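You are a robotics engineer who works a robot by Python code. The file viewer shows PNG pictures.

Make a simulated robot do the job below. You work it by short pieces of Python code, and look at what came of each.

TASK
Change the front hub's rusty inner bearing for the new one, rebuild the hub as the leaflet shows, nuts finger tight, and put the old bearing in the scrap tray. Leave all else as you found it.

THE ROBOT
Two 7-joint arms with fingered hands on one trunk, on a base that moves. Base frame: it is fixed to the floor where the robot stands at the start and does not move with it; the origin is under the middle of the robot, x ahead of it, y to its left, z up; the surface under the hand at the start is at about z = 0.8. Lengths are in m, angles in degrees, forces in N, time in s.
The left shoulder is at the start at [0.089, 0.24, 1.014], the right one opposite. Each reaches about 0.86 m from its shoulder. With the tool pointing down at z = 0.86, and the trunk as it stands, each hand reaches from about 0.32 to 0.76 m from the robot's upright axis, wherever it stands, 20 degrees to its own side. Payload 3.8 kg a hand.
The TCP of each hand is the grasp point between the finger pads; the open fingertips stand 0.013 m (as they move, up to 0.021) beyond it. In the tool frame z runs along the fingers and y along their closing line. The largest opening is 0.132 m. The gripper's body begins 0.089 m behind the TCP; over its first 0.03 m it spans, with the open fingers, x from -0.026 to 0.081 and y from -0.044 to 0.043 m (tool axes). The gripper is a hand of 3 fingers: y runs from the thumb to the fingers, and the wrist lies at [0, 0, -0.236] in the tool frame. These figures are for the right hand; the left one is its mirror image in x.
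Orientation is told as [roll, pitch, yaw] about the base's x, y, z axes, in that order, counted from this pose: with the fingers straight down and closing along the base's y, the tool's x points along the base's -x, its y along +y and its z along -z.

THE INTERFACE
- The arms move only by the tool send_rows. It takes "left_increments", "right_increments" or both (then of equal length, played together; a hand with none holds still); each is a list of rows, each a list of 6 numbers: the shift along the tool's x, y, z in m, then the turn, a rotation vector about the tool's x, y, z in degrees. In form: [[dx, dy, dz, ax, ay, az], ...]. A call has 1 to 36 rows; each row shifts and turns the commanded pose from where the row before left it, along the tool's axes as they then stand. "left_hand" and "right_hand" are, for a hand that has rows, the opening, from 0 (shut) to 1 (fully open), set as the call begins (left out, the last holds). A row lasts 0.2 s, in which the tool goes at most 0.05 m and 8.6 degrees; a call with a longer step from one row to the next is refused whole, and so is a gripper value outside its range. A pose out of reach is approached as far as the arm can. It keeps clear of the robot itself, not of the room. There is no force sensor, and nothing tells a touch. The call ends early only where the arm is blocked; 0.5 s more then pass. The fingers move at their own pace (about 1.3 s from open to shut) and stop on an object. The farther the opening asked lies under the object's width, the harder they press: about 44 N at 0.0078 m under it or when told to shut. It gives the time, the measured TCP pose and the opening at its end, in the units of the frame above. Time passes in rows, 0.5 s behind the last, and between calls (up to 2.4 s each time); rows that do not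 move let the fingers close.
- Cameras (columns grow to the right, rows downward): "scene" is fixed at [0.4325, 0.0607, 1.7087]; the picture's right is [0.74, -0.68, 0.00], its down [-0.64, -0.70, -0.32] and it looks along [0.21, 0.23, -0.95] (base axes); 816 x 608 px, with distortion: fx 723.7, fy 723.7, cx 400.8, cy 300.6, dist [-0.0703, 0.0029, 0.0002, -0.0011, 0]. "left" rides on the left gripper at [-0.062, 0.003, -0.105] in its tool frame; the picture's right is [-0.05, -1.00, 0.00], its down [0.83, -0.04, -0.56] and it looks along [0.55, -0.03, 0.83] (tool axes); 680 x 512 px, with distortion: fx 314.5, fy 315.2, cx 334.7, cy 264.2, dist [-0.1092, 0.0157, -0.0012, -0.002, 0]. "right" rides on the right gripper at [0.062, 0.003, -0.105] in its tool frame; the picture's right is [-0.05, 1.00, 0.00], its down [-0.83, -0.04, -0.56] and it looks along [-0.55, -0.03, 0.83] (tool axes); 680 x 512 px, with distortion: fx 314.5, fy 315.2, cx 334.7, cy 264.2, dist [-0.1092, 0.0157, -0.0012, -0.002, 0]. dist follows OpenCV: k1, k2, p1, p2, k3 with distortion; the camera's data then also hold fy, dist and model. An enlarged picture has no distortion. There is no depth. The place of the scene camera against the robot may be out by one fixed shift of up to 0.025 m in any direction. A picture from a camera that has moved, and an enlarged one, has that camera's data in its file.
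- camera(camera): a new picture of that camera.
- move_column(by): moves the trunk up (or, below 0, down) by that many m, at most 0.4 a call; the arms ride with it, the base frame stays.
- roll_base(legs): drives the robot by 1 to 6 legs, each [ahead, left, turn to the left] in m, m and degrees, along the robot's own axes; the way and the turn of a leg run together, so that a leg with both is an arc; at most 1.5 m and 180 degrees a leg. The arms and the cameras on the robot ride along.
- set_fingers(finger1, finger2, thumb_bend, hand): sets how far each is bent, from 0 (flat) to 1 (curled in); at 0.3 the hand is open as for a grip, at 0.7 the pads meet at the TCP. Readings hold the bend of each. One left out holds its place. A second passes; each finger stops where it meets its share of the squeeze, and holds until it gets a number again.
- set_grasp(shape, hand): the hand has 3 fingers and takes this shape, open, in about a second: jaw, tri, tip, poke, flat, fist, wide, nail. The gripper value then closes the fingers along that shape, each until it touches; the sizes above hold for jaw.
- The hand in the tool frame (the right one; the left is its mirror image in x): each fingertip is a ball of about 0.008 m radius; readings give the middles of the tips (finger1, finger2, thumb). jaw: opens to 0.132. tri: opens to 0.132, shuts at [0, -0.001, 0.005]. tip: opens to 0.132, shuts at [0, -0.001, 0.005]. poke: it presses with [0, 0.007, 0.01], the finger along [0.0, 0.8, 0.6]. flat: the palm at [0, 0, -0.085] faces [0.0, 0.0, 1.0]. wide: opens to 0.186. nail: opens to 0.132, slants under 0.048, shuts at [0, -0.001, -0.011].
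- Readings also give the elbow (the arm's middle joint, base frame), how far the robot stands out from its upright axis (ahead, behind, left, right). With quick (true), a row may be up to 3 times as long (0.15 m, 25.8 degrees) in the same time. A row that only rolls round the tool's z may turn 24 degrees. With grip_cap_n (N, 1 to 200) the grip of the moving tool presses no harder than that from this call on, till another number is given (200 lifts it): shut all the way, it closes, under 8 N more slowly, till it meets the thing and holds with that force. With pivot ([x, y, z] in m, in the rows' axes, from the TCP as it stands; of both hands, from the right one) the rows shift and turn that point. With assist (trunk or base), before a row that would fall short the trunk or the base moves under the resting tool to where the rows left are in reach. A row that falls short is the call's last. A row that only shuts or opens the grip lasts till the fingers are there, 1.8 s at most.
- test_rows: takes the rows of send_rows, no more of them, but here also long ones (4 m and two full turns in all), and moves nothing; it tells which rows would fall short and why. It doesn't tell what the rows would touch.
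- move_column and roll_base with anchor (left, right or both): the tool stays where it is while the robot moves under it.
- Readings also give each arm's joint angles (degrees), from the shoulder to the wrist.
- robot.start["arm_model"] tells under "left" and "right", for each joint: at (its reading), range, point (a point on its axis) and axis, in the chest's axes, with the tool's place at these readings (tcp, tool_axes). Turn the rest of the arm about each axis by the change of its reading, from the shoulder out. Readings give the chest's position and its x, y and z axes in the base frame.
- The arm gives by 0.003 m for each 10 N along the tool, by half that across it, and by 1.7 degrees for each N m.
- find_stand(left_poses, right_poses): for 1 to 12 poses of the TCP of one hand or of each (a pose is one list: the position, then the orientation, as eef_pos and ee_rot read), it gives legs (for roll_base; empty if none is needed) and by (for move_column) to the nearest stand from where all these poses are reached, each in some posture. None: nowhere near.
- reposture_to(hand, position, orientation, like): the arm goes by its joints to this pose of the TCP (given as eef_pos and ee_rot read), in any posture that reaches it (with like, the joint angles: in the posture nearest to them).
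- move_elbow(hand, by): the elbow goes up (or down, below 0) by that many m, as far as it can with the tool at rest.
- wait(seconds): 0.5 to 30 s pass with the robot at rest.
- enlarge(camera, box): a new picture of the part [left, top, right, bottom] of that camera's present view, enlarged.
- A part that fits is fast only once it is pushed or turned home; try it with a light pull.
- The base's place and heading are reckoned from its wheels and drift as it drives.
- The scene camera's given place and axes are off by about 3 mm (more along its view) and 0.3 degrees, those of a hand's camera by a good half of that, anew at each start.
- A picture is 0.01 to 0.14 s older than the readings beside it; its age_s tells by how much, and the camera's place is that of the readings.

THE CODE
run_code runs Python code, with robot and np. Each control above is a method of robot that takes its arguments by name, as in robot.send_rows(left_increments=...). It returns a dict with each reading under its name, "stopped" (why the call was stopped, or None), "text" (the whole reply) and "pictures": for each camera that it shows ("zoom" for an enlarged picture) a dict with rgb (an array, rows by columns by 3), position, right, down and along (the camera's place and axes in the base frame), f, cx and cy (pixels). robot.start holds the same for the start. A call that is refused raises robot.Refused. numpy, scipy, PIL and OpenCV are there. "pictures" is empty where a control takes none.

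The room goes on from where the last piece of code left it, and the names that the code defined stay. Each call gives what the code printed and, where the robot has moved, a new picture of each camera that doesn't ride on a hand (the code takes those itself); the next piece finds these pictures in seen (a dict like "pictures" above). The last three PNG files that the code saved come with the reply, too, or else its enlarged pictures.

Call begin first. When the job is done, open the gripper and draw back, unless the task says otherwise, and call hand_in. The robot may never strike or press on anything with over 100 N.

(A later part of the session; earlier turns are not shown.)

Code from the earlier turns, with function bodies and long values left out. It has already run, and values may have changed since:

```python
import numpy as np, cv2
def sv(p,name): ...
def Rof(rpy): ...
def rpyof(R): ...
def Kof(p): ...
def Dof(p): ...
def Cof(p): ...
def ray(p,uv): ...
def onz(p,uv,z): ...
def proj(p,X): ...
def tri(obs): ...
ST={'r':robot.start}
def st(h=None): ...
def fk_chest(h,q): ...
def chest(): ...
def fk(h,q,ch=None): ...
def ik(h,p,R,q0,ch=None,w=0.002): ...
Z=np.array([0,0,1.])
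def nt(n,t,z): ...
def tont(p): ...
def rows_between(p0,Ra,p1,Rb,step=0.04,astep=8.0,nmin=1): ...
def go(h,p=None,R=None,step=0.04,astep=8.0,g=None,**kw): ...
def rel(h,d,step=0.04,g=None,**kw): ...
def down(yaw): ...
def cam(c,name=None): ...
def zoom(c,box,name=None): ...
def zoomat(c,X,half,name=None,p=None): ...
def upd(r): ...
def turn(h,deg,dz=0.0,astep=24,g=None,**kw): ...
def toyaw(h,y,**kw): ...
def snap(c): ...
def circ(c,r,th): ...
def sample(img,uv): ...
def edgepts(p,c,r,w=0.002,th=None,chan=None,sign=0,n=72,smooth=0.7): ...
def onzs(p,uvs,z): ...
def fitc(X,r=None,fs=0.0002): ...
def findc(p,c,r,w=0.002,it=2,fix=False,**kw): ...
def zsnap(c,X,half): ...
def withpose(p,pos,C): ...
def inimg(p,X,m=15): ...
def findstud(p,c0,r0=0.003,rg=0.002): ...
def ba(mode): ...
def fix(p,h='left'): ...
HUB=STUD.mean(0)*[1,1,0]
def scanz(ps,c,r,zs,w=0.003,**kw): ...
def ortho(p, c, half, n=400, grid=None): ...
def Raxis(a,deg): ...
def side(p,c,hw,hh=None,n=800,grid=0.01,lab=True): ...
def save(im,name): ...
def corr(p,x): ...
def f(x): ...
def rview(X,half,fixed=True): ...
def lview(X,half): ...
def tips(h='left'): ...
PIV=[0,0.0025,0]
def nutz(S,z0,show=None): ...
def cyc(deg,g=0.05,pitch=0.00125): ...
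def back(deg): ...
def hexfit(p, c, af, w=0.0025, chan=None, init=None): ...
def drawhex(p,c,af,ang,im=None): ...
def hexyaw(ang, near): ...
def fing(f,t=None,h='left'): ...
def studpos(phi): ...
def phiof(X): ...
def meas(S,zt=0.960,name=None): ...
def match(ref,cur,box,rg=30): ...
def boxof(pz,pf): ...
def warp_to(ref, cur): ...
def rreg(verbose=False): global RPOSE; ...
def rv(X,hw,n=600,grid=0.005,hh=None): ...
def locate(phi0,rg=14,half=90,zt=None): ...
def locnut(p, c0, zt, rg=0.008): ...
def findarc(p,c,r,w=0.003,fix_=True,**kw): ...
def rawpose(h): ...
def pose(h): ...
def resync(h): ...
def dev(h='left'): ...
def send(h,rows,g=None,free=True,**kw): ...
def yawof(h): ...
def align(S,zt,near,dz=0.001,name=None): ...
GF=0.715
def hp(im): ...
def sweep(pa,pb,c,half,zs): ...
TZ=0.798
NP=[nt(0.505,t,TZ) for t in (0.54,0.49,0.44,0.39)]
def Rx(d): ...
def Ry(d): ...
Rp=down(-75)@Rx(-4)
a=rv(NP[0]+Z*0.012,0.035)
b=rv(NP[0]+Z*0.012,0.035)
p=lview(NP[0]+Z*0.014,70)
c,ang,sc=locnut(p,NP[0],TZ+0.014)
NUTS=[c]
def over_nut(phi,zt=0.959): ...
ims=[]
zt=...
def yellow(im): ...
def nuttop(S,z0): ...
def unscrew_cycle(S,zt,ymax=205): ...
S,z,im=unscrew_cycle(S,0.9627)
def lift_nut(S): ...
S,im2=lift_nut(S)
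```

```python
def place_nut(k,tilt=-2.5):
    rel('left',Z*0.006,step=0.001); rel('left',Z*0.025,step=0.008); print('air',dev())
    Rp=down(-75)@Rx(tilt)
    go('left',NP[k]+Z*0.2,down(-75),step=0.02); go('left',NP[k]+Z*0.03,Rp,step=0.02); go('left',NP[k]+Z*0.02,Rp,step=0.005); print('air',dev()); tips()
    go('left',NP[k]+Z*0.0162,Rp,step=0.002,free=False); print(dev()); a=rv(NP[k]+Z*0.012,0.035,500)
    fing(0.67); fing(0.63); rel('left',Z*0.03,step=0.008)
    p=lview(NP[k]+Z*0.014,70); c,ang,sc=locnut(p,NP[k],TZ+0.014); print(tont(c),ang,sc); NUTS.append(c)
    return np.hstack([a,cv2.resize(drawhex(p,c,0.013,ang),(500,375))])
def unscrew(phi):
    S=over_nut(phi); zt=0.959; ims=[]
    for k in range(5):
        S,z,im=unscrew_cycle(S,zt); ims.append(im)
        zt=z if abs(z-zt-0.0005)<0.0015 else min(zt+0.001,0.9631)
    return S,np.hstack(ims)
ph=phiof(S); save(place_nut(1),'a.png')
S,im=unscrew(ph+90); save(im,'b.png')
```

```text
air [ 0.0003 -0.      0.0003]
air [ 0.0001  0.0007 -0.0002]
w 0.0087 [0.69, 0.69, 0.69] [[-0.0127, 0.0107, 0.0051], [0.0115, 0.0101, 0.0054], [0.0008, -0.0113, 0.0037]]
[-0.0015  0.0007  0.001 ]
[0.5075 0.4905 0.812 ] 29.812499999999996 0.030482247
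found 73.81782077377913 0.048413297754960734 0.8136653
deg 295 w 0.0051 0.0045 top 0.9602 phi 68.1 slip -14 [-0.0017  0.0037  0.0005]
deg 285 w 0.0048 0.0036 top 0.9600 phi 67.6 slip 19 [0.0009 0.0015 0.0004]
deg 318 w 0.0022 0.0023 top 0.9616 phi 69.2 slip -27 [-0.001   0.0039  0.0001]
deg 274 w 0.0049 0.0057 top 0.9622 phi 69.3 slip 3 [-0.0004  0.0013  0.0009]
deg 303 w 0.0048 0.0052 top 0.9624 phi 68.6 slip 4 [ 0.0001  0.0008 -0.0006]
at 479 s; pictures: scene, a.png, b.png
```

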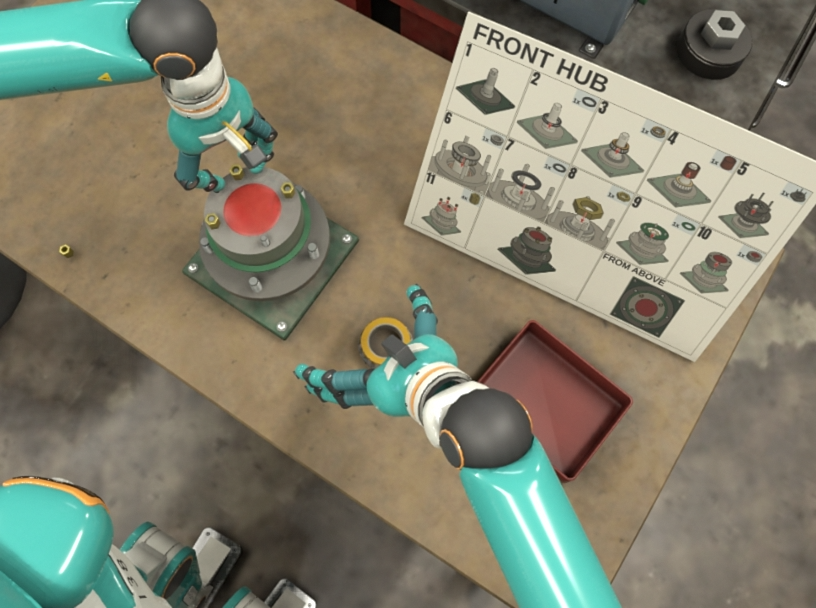

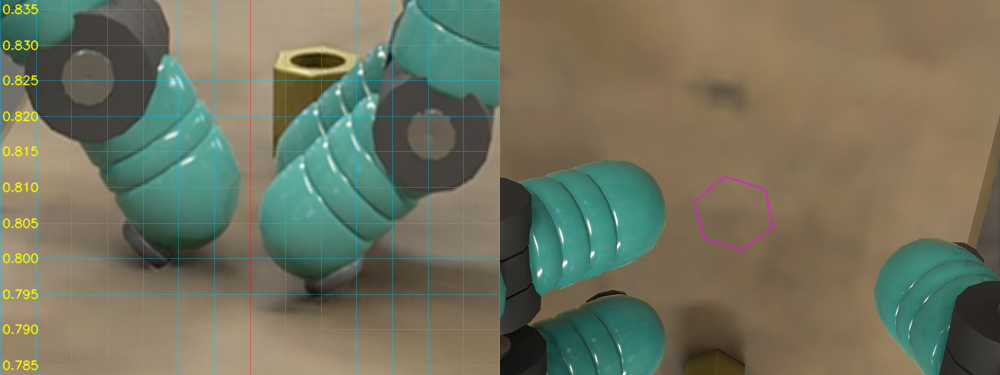

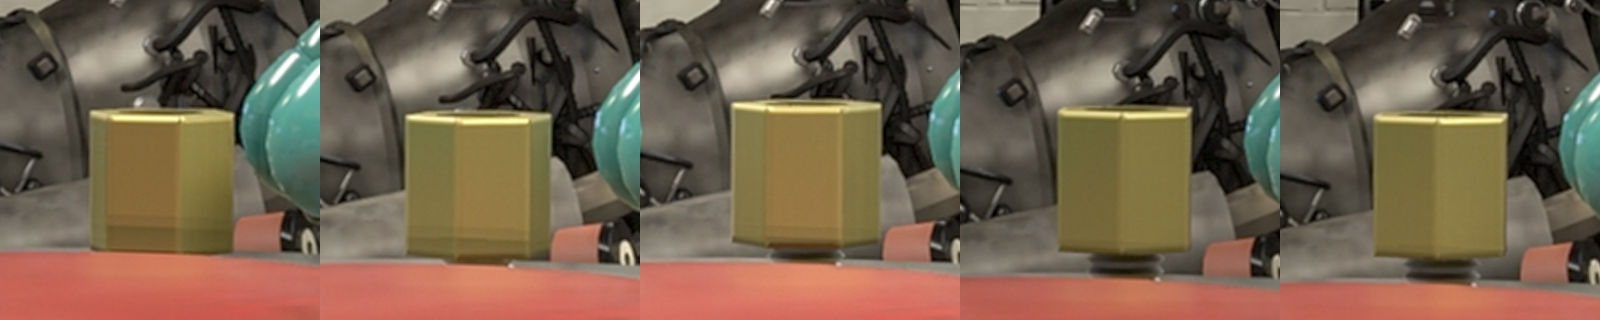

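```python
NUTS.pop()
def inhand():
    tp,R=rawpose('left'); X=tp+R@np.array([0,0.0025,0.0]); p=lview(X,60); c,ang,sc=locnut(p,X,X[2],rg=0.004)
    return R.T@(c-tp),sc,p
def lift_nut(S,b=0.70,dz=0.0003):
    S,y=align(S,0.9631,-92,dz=dz); fing(b); tips()
    rel('left',Z*0.007,step=0.001,free=False); tips(); a=rv(S+Z*0.005,0.025,500)
    rel('left',Z*0.007,step=0.001,free=False); upd(robot.wait(seconds=1)); tips(); a2=rv(S+Z*0.005,0.025,500)
    v,sc,p=inhand(); print('inhand',v,sc)
    return S,np.hstack([a,a2,cv2.resize(p['rgb'],(500,375))])
S,im2=lift_nut(S); save(im2,'b.png')
```

```text
w 0.006 [0.7, 0.7, 0.7] [[-0.0122, 0.0083, 0.006], [0.0124, 0.0082, 0.0051], [-0.0001, -0.0101, 0.0049]]
w 0.006 [0.7, 0.7, 0.7] [[-0.012, 0.0081, 0.0056], [0.0124, 0.0082, 0.0051], [-0.0007, -0.0086, 0.0048]]
w 0.0074 [0.7, 0.7, 0.67] [[-0.012, 0.0089, 0.003], [0.0119, 0.0089, 0.0037], [-0.001, -0.0096, 0.0014]]
inhand [ 0.0014  0.005  -0.    ] 0.37692964
at 487 s; pictures: scene, b.png
```

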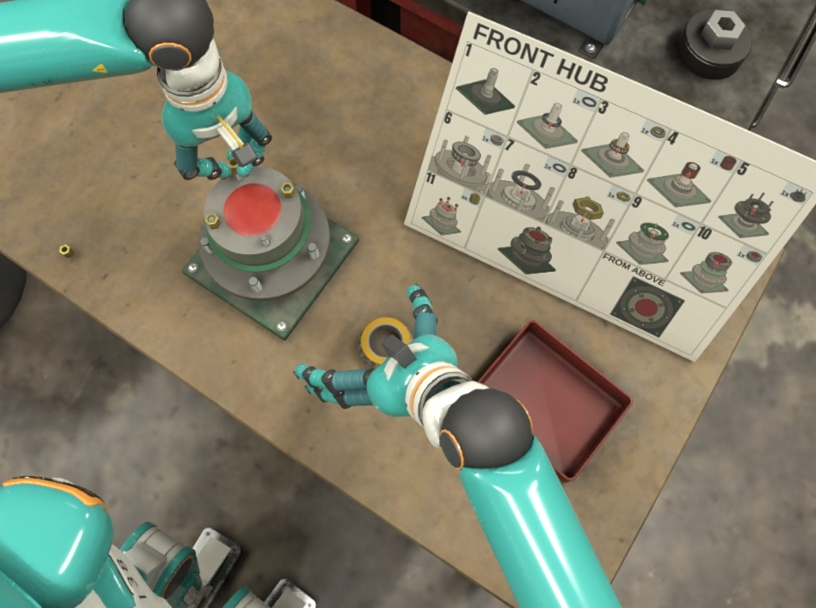

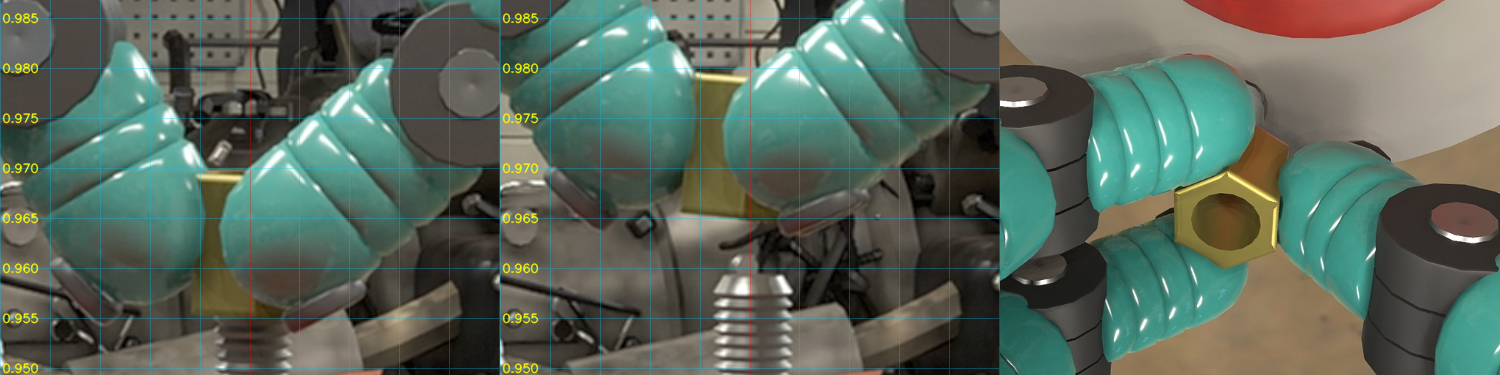

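```python
def place_nut(k,tilt=-4):
    rel('left',Z*0.02,step=0.005); v,sc,p=inhand(); print('inhand',v,sc)
    if sc<0.25: raise Exception('no nut in hand')
    Rp=down(-75)@Rx(tilt)
    go('left',NP[k]+Z*0.2,down(-75),step=0.02); go('left',NP[k]+Z*0.03,Rp,step=0.02); go('left',NP[k]+Z*0.02,Rp,step=0.005); tips()
    h=np.mean([t[2] for t in ST['r']['left_fingertips'][:2]])+0.0103
    go('left',NP[k]+Z*h,Rp,step=0.002,free=False); print(h,dev()); a=rv(NP[k]+Z*0.012,0.035,500)
    fing(0.67); fing(0.63); rel('left',Z*0.03,step=0.008)
    p=lview(NP[k]+Z*0.014,70); c,ang,sc=locnut(p,NP[k],TZ+0.014); print(tont(c),ang,sc); NUTS.append(c)
    return np.hstack([a,cv2.resize(drawhex(p,c,0.013,ang),(500,375))])
ph=phiof(S); save(place_nut(1),'a.png')
S=over_nut(ph-90,0.9631); S,im2=lift_nut(S); save(im2,'b.png')
```

```text
inhand [-0.0012  0.0057  0.    ] 0.34853545
w 0.0064 [0.69, 0.69, 0.7] [[-0.0118, 0.0092, 0.006], [0.0121, 0.008, 0.007], [-0.0005, -0.0088, 0.0037]]
0.016800000000000002 [-0.0003 -0.      0.0015]
[0.5148 0.4907 0.812 ] 16.499999999999993 0.3104666
found -18.904430017238628 0.04705027916709194 0.7583538
w 0.0053 [0.7, 0.7, 0.7] [[-0.0119, 0.008, 0.006], [0.0119, 0.008, 0.006], [-0.0003, -0.0091, 0.0048]]
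w 0.0054 [0.7, 0.7, 0.7] [[-0.0115, 0.0079, 0.0051], [0.0116, 0.0083, 0.0048], [-0.0001, -0.0094, 0.0053]]
w 0.0053 [0.7, 0.7, 0.7] [[-0.0115, 0.0079, 0.0051], [0.0116, 0.0083, 0.0048], [-0.0003, -0.009, 0.0036]]
inhand [ 0.0014  0.0062 -0.    ] 0.15664768
at 513 s; pictures: scene, a.png, b.png
```

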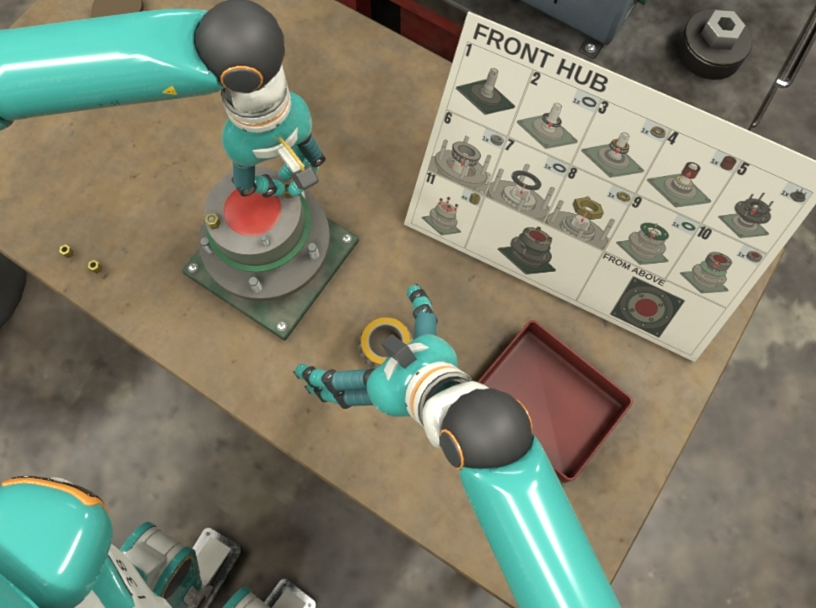

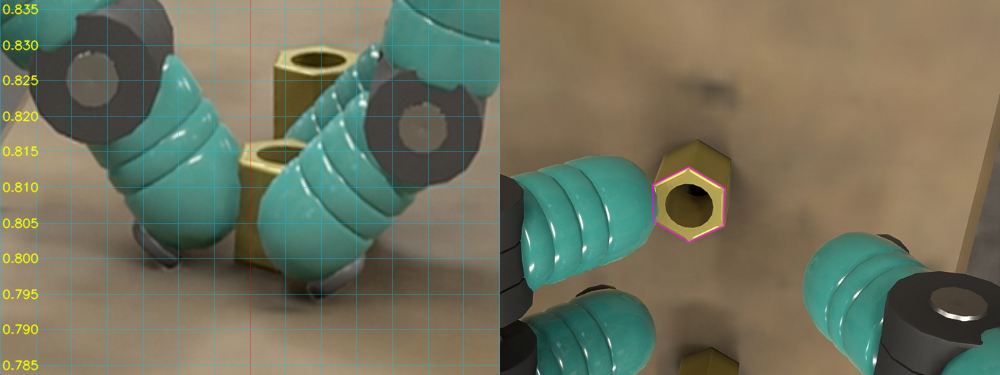

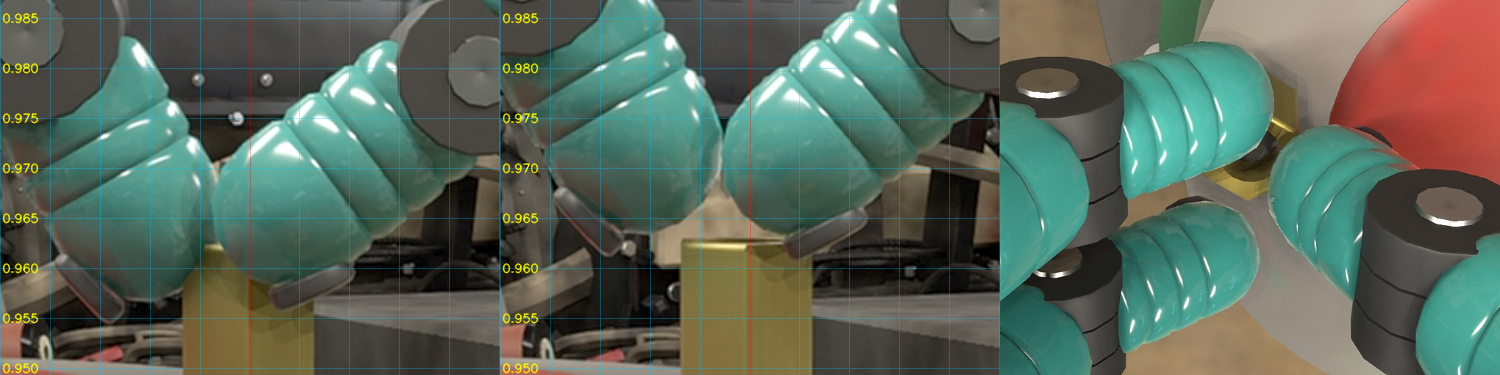

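```python
def lift_nut(S,b=0.706,dz=0.0003):
    S,y=align(S,0.9631,-140+60,dz=dz); fing(b); tips()
    turn('left',120,dz=0.002,astep=15,pivot=PIV,free=False); tips()
    rel('left',Z*0.005,step=0.001,free=False); tips(); a=rv(S+Z*0.005,0.025,500)
    rel('left',Z*0.007,step=0.001,free=False); upd(robot.wait(seconds=1)); tips(); a2=rv(S+Z*0.005,0.025,500)
    v,sc,p=inhand(); print('inhand',v,sc)
    return S,np.hstack([a,a2,cv2.resize(p['rgb'],(500,375))])
fing(0.61); S,im2=lift_nut(S); save(im2,'b.png')
```

```text
w 0.0057 [0.7, 0.7, 0.7] [[-0.0121, 0.0079, 0.005], [0.0124, 0.0083, 0.0063], [-0.0002, -0.0085, 0.0038]]
w 0.0019 [0.71, 0.67, 0.7] [[-0.0114, 0.0047, 0.0039], [0.0113, 0.0119, 0.0073], [-0.0004, -0.0079, 0.0044]]
w 0.0035 [0.71, 0.69, 0.7] [[-0.0125, 0.0063, 0.0048], [0.0127, 0.0103, 0.0052], [-0.0003, -0.0085, 0.0043]]
w 0.0033 [0.71, 0.7, 0.7] [[-0.0117, 0.0048, 0.004], [0.0122, 0.0079, 0.0058], [-0.0007, -0.0091, 0.0043]]
inhand [ 0.0038 -0.001  -0.    ] 0.15252838
at 523 s; pictures: scene, b.png
```

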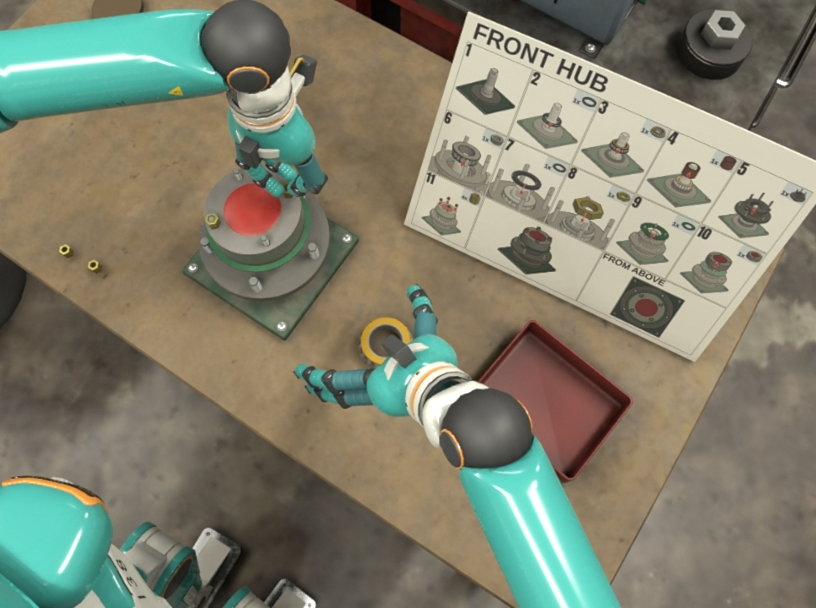

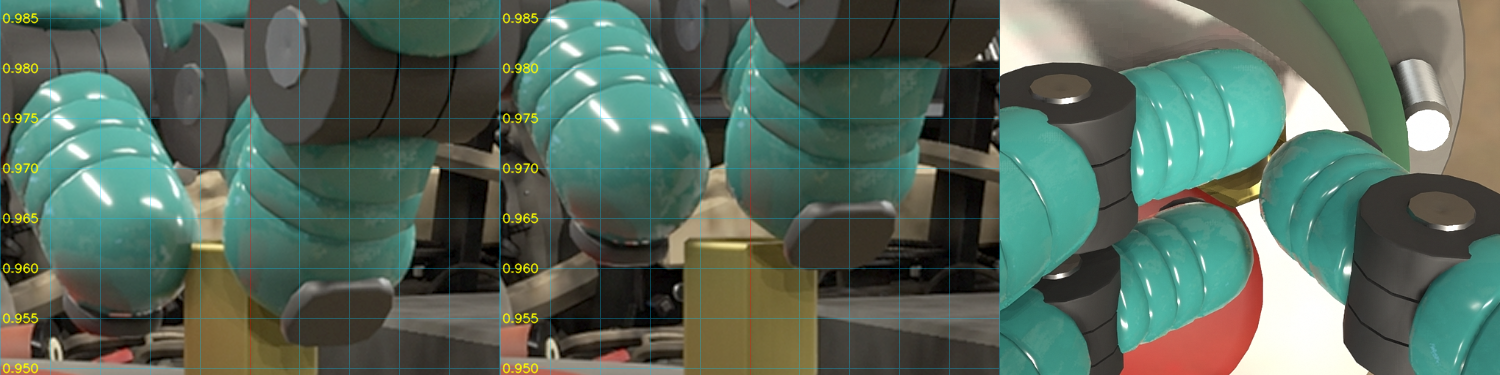

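```python
OFF=0.0048; PIV=[0,OFF,0]
def align(S,zt,near,dz=0.001,name=None):
    p=lview(np.r_[S[:2],zt],70); c,ang,sc=locnut(p,S,zt); y=hexyaw(ang,near)
    if name: save(drawhex(p,c,0.013,ang),name)
    if sc<0.3: raise Exception('nut not found %s'%sc)
    toyaw('left',y,pivot=PIV); R=down(y); go('left',np.r_[c[:2],zt+dz]-R[:,1]*OFF,R,step=0.01)
    return c,y
def lift_nut(S,b=0.703,dz=0.0003):
    S,y=align(S,0.9631,-92,dz=dz); fing(b); tips(); print(dev()); v,sc,p0=inhand(); print(v)
    rel('left',Z*0.007,step=0.001,free=False); tips(); a=rv(S+Z*0.005,0.025,500)
    rel('left',Z*0.007,step=0.001,free=False); upd(robot.wait(seconds=1)); tips(); a2=rv(S+Z*0.005,0.025,500)
    v,sc,p=inhand(); print('inhand',v,sc)
    return S,np.vstack([np.hstack([a,a2]),np.hstack([cv2.resize(q['rgb'],(500,375)) for q in (p0,p)])])
fing(0.61); toyaw('left',-92); S,im2=lift_nut(S); save(im2,'b.png')
```

```text
w 0.0038 [0.71, 0.71, 0.7] [[-0.0119, 0.0058, 0.0044], [0.0114, 0.0068, 0.0044], [0.0005, -0.0095, 0.0051]]
[ 0.0013  0.0001 -0.0014]
[ 0.0002  0.0017 -0.    ]
w 0.0053 [0.7, 0.71, 0.7] [[-0.0125, 0.0061, 0.0042], [0.012, 0.0067, 0.0038], [-0.0003, -0.0102, 0.0051]]
w 0.0066 [0.71, 0.71, 0.7] [[-0.0118, 0.0071, 0.0052], [0.0128, 0.0062, 0.0043], [0.0005, -0.0109, 0.0057]]
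inhand [-0.0012  0.0003  0.    ] 0.2153719
at 533 s; pictures: scene, b.png
```

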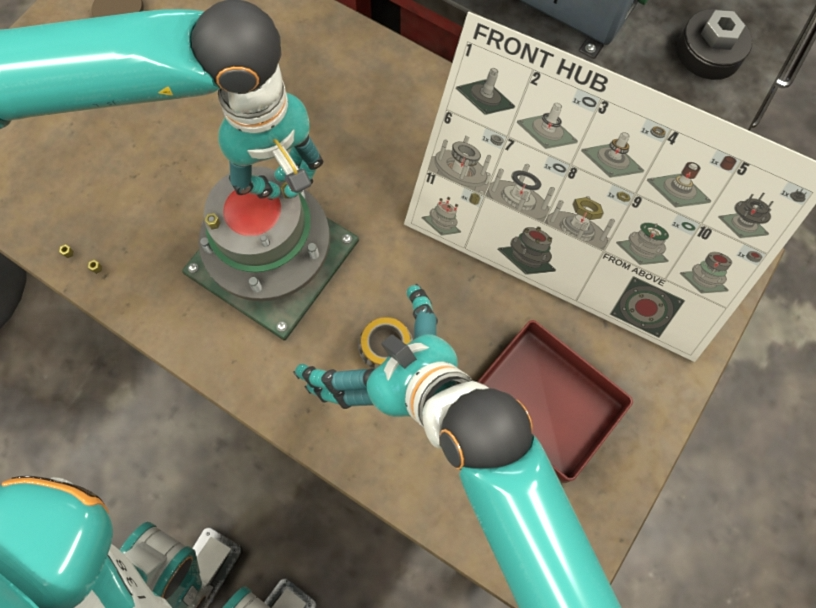

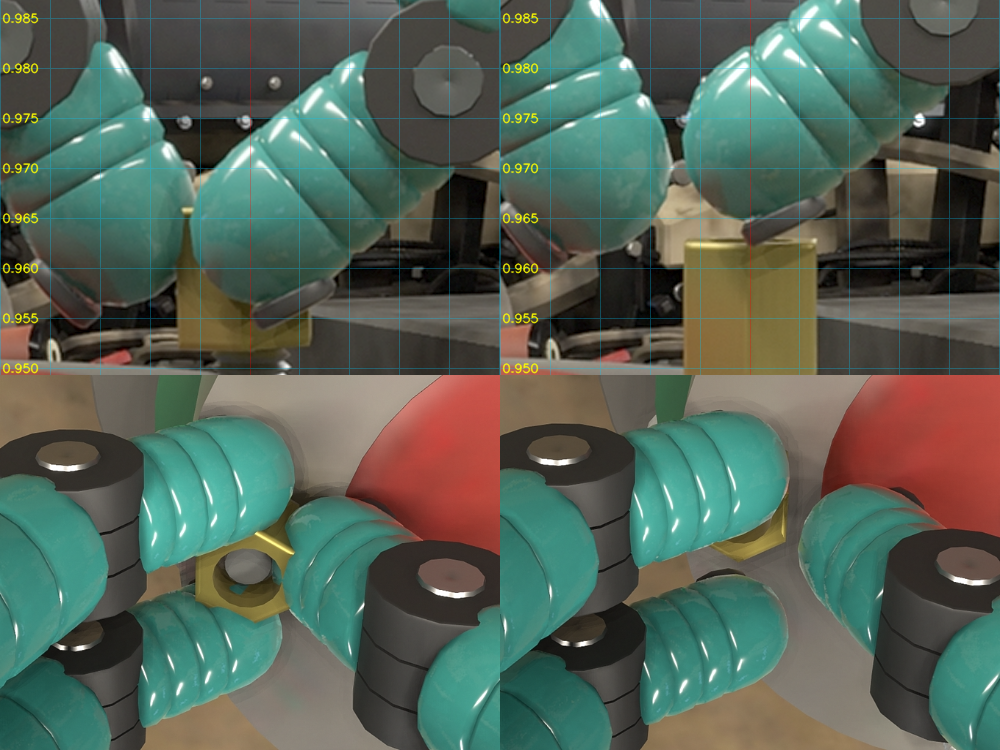

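```python
def zsnap(c,X,half):
    p=zoomat(c,X,half); p['tcp'],p['R']=pose(c); return p
OFF=0.004; PIV=[0,OFF,0]
def nutrel(S,zt):
    p=lview(np.r_[S[:2],zt],70); c,ang,sc=locnut(p,S,zt)
    if sc<0.3: sv(p,'c.png'); raise Exception('nut not found %s'%sc)
    return c,ang,p
def align(S,zt,near,dz=0.001,it=2):
    c,ang,p=nutrel(S,zt); y=hexyaw(ang,near)
    toyaw('left',y,pivot=PIV,free=False); R=down(y); go('left',np.r_[c[:2],zt+dz]-R[:,1]*OFF,R,step=0.01)
    for k in range(it):
        c,ang,p=nutrel(c,zt); tp,R=pose('left'); e=(c-tp-R[:,1]*OFF)*[1,1,0]
        if np.linalg.norm(e)<0.0005: break
        rel('left',e,free=False)
    return c,y
def lift_nut(S,b=0.70,dz=0.0003):
    near=(phiof(S)+110)%180-110
    toyaw('left',near,pivot=PIV)
    S,y=align(S,0.9628,near,dz=dz); print(y,dev()); v,sc,p0=inhand(); print(v); fing(b); tips(); print(dev()); v,sc,p0=inhand(); print(v)
    rel('left',Z*0.007,step=0.001,free=False); tips(); a=rv(S+Z*0.005,0.025,500)
    rel('left',Z*0.007,step=0.001,free=False); upd(robot.wait(seconds=1)); tips(); a2=rv(S+Z*0.005,0.025,500)
    v,sc,p=inhand(); print('inhand',v,sc)
    return S,np.vstack([np.hstack([a,a2]),np.hstack([cv2.resize(q['rgb'],(500,375)) for q in (p0,p)])])
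fing(0.61); S,im2=lift_nut(S); save(im2,'b.png')
```

```text
-45.0 [ 0.0001 -0.002  -0.0005]
[ 0.0017  0.0052 -0.    ]
w 0.0064 [0.7, 0.7, 0.69] [[-0.0123, 0.0077, 0.006], [0.0119, 0.0073, 0.0057], [0.0, -0.0097, 0.0039]]
[-0.0001  0.0006 -0.0009]
[-0.0003  0.003  -0.    ]
w 0.0064 [0.7, 0.71, 0.69] [[-0.0123, 0.0077, 0.006], [0.0117, 0.0075, 0.0033], [0.0, -0.0097, 0.0039]]
w 0.0064 [0.7, 0.71, 0.69] [[-0.0123, 0.0077, 0.006], [0.0117, 0.0075, 0.0033], [0.0, -0.0097, 0.0039]]
inhand [-0.0004  0.0038 -0.    ] 0.31997138
at 544 s; pictures: scene, b.png
```

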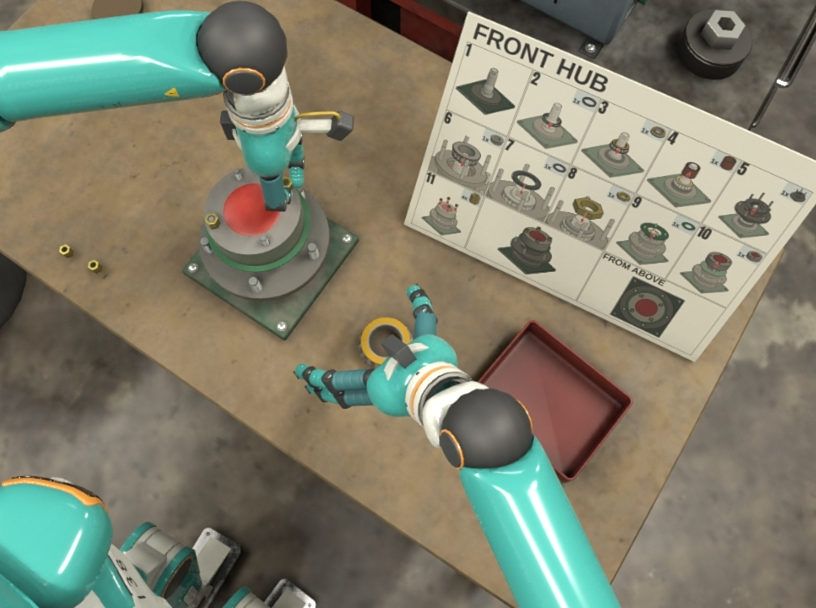

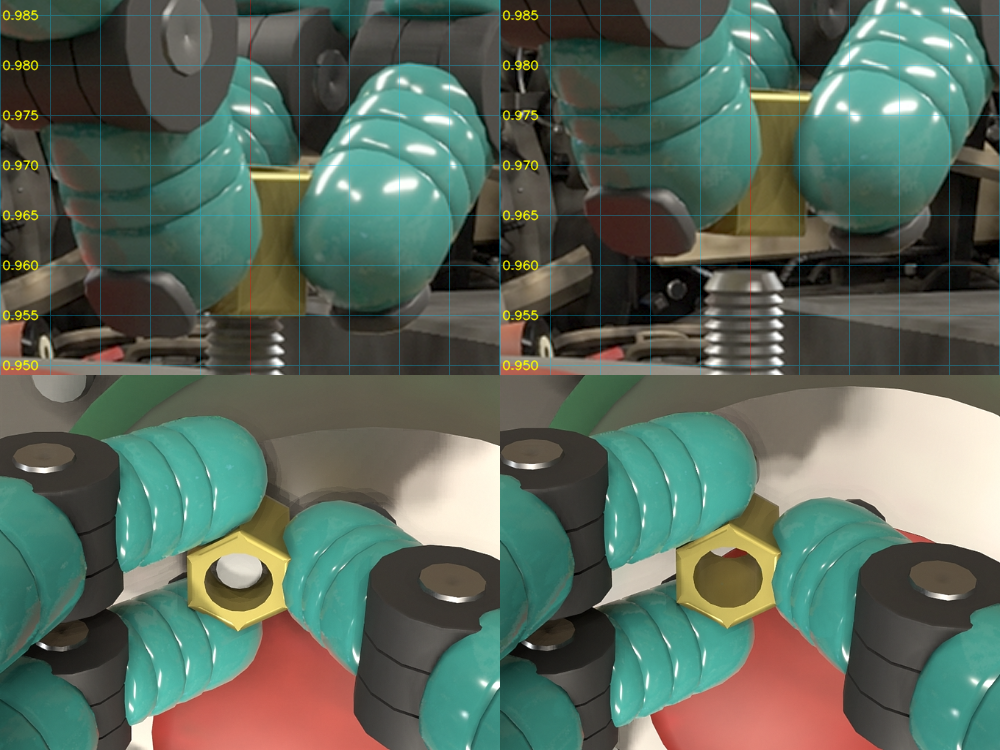

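```python
def inhand():
    tp,R=pose('left'); X=tp+R@np.array([0,0.0035,0.0]); p=lview(X,60); c,ang,sc=locnut(p,X,X[2],rg=0.004)
    return R.T@(c-tp),sc,p
ph=phiof(S); save(place_nut(2,-3),'a.png')
S,im=unscrew(ph+180); save(im,'b.png')
```

```text
inhand [-0.0005  0.0028  0.    ] 0.36058667
w 0.0064 [0.7, 0.71, 0.69] [[-0.0123, 0.0077, 0.006], [0.0117, 0.0075, 0.0033], [0.0, -0.0097, 0.0039]]
0.01495 [-0.0018 -0.0004  0.0034]
[0.5092 0.4377 0.812 ] 18.9375 0.5653364
found 161.64731572565665 0.04526965916497832 0.79436004
deg 297 w 0.0035 0.0003 top 0.9597 phi 161.5 slip 9 [-0.0001 -0.0005 -0.0013]
deg 309 w 0.0001 0.0245 top 0.9601 phi 161.9 slip -19 [0.0021 0.0003 0.0048]
deg 281 w 0.0000 0.0170 top 0.9609 phi 158.3 slip 17 [0.0007 0.0011 0.0012]
deg 316 w 0.0046 0.0060 top 0.9620 phi 159.2 slip 2 [0.0014 0.0009 0.0007]
deg 302 w 0.0048 0.0056 top 0.9627 phi 160.0 slip 3 [ 0.0015 -0.0007  0.0005]
at 620 s; pictures: scene, a.png, b.png
```

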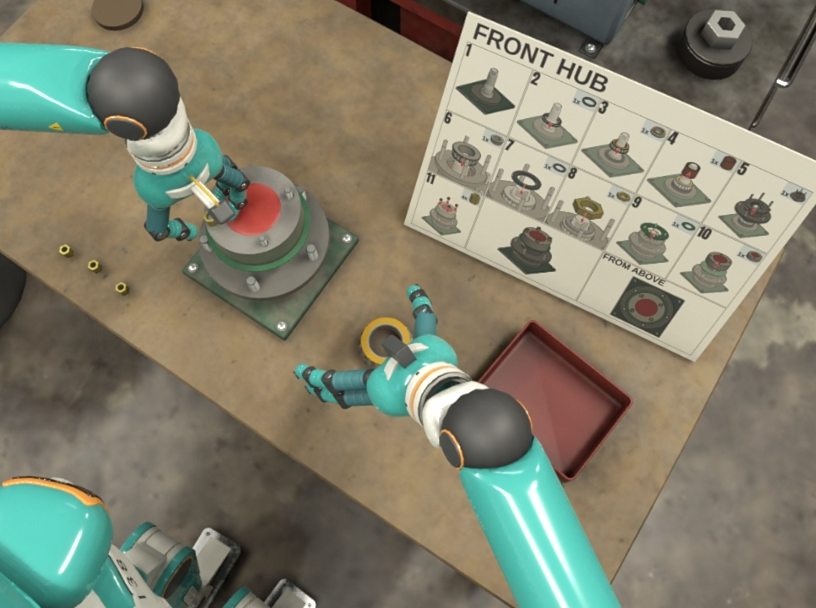

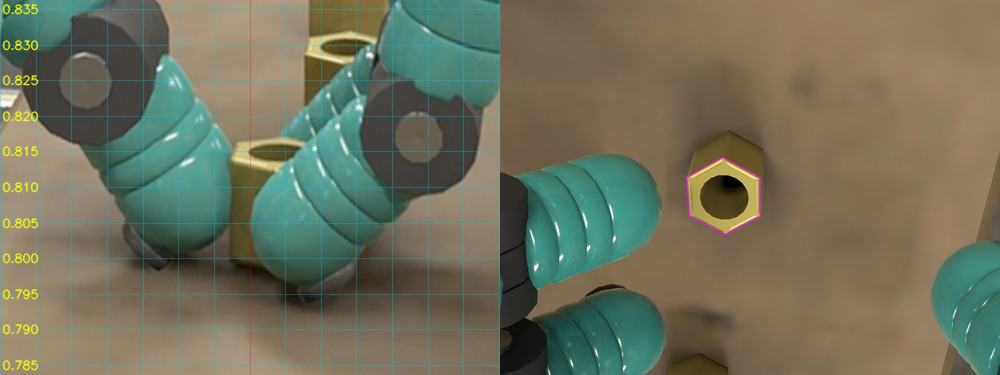

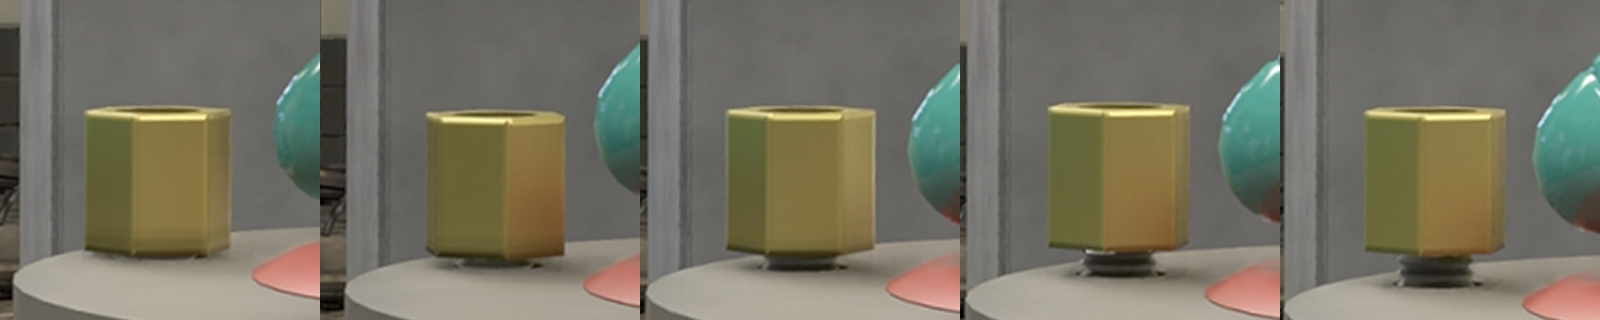

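```python
S,z,im=unscrew_cycle(S,0.9628)
S,im2=lift_nut(S); save(im2,'b.png')
```

```text
deg 303 w 0.0052 0.0018 top 0.9627 phi 160.6 slip 10 [-0.0002 -0.0014  0.0002]
-43.49999999999999 [-0.0003  0.0011  0.001 ]
[-0.0006  0.0035 -0.    ]
w 0.0064 [0.7, 0.7, 0.7] [[-0.0123, 0.0079, 0.0049], [0.0121, 0.008, 0.0067], [0.0002, -0.0101, 0.0045]]
[-0.0001  0.0019 -0.    ]
[-0.0016  0.0033 -0.    ]
w 0.0072 [0.69, 0.7, 0.69] [[-0.0125, 0.0093, 0.0053], [0.0121, 0.008, 0.0067], [0.0003, -0.0105, 0.0039]]
w 0.0064 [0.7, 0.69, 0.7] [[-0.0124, 0.0092, 0.005], [0.0117, 0.0087, 0.0056], [0.0006, -0.0106, 0.0056]]
inhand [-0.0023  0.0047  0.    ] 0.066583455
at 640 s; pictures: scene, b.png
```

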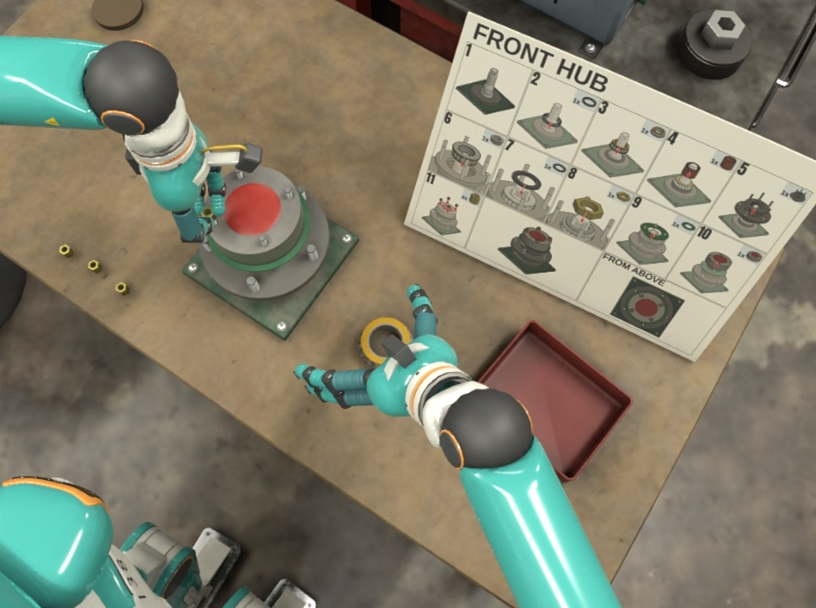

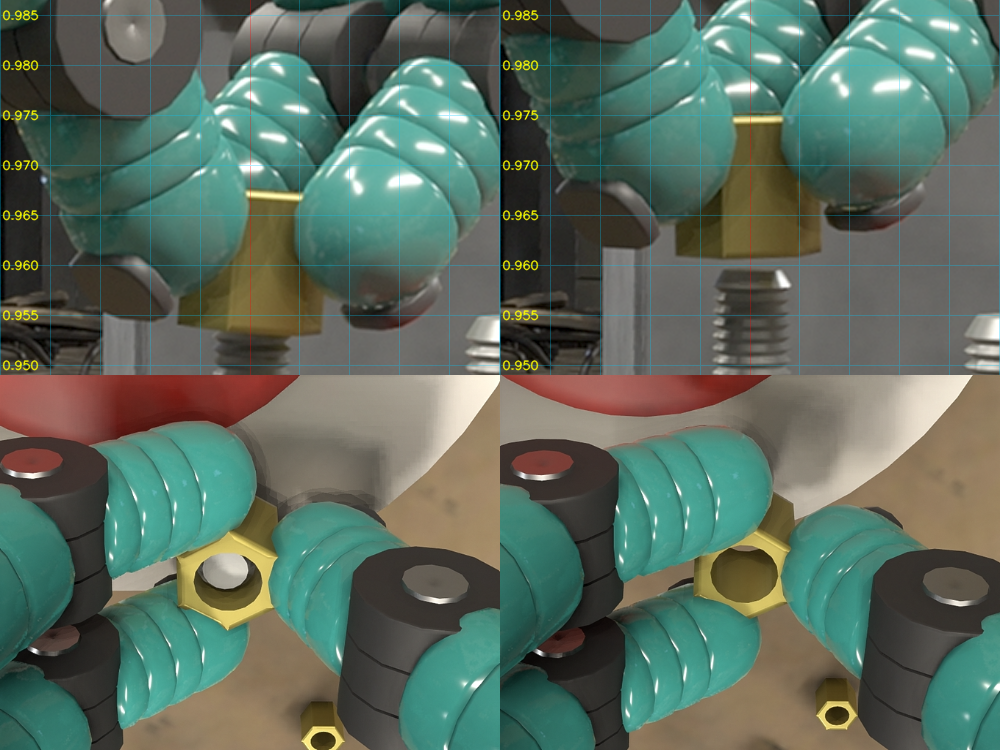

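```python
rel('left',-Z*0.0115,step=0.001,free=False); fing(0.66); fing(0.61)
S,im2=lift_nut(S,b=0.701,dz=-0.001); save(im2,'b.png')
```

```text
-41.99999999999999 [-0.0001 -0.0005  0.0006]
[0.0002 0.004  0.    ]
w 0.0074 [0.69, 0.7, 0.7] [[-0.012, 0.0093, 0.0074], [0.0126, 0.0081, 0.005], [0.0003, -0.0099, 0.004]]
[0.0004 0.0012 0.0021]
[-0.0005  0.003  -0.    ]
w 0.0079 [0.68, 0.7, 0.69] [[-0.012, 0.0103, 0.0064], [0.0126, 0.0081, 0.005], [0.0003, -0.0099, 0.004]]
w 0.0079 [0.68, 0.7, 0.69] [[-0.0121, 0.01, 0.0081], [0.0126, 0.0081, 0.005], [0.0003, -0.0099, 0.004]]
inhand [-0.0015  0.0041  0.    ] 0.3184478
at 653 s; pictures: scene, b.png
```

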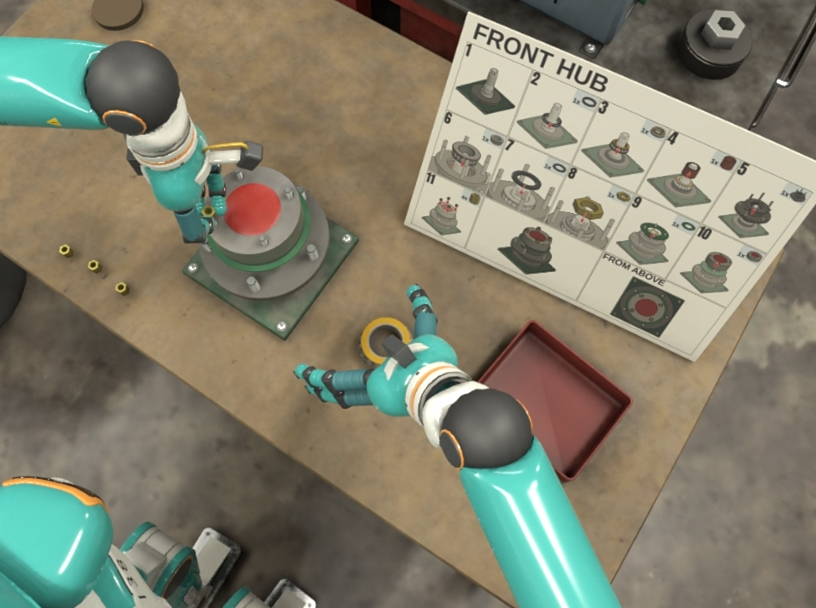

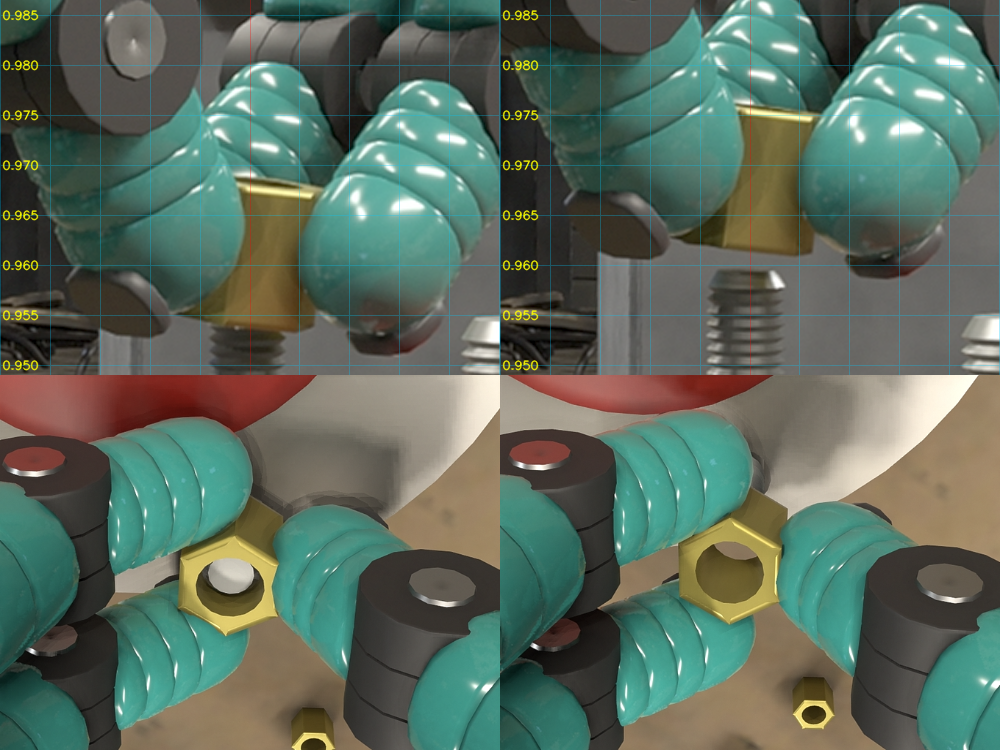

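```python
save(place_nut(3,-4),'a.png')
go('left',NP[3]+Z*0.22,down(-75)); upd(robot.set_grasp(shape='jaw',hand='left'))
go('left',HUB+Z*1.04,down(-75)); upd(robot.wait(seconds=0.5)); sv(lview(HUB+Z*0.93,110),'b.png')
```

```text
inhand [-0.0015  0.004   0.    ] 0.37136263
w 0.0079 [0.68, 0.7, 0.69] [[-0.0121, 0.01, 0.0081], [0.0126, 0.0081, 0.005], [0.0003, -0.0099, 0.004]]
0.01685 [0.0004 0.0001 0.0003]
[0.5071 0.3912 0.812 ] 14.250000000000002 0.5037225
at 669 s; pictures: scene, a.png, b.png
```

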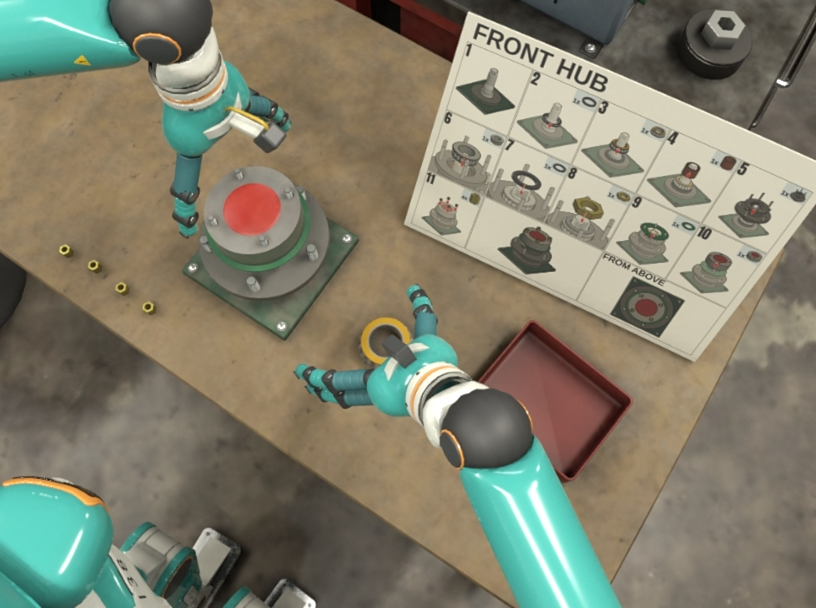

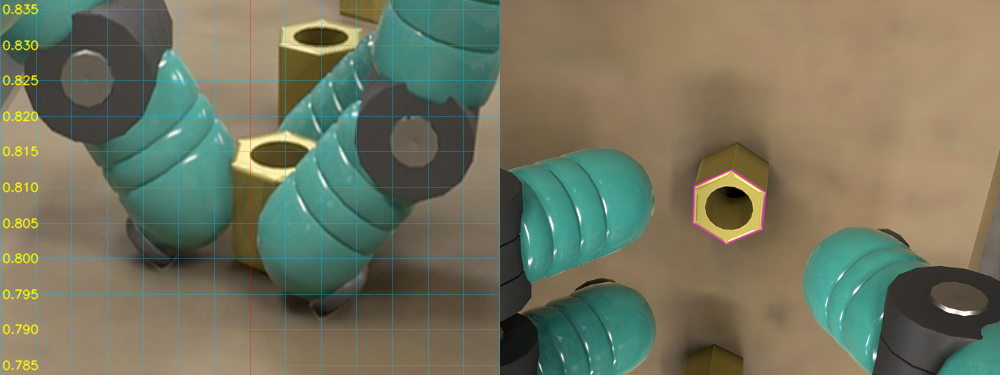

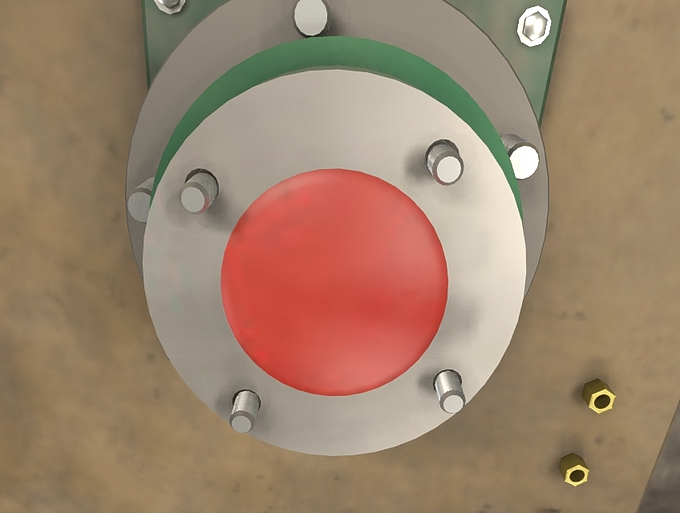

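```python
def centre_on(r,z,TCPz,yaw,half=130,c0=None,off=0.0005,w=0.003,**kw):
    c0=HUB if c0 is None else c0
    p=lview(np.r_[c0[:2],z],half); c,rr,e=findarc(p,np.r_[c0[:2],z],r,w,**kw); print('centre',c-HUB,e)
    R=down(yaw); go('left',np.r_[c[:2],TCPz]-R[:,1]*off,R,step=0.015); return c
go('left',HUB+Z*0.985,down(-75),step=0.02)
c=centre_on(0.0334,0.945,0.936,-75,chan=[1,-1,0],sign=-1)
p=lview(HUB+Z*0.945,130); c,rr,e=findarc(p,HUB+Z*0.945,0.0334,0.003,chan=[1,-1,0],sign=-1); tp,R=pose('left'); print(R.T@(c-tp),dev())
rel('left',(c-tp-R[:,1]*0.0005)*[1,1,0],free=False)
send('left',[[0]*6]*2,g=0.6,grip_cap_n=30,free=False); tips(); print(dev())
a=rv(HUB+Z*0.94,0.1,800,0.01)
rel('left',Z*0.01,step=0.002,free=False); tips(); print(dev())
save(np.hstack([a,rv(HUB+Z*0.94,0.1,800,0.01)]),'a.png'); cam('left','b.png')
```

```text
centre [ 0.0013 -0.0018  0.945 ] 0.00025161783024835876
[ 0.0001  0.0014 -0.0088] [-0.0007  0.0002  0.0006]
w 0.1047 [0.39, 0.39, 0.38] [[-0.0115, 0.0592, 0.0058], [0.0119, 0.0593, 0.0058], [-0.0001, -0.0609, 0.0053]]
[-0.0008  0.0003  0.0016]
w 0.1038 [0.39, 0.39, 0.38] [[-0.0115, 0.0592, 0.0058], [0.0119, 0.0593, 0.0058], [-0.0001, -0.0609, 0.0053]]
[0.0006 0.0006 0.0013]
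at 674 s; pictures: scene, a.png, b.png
```

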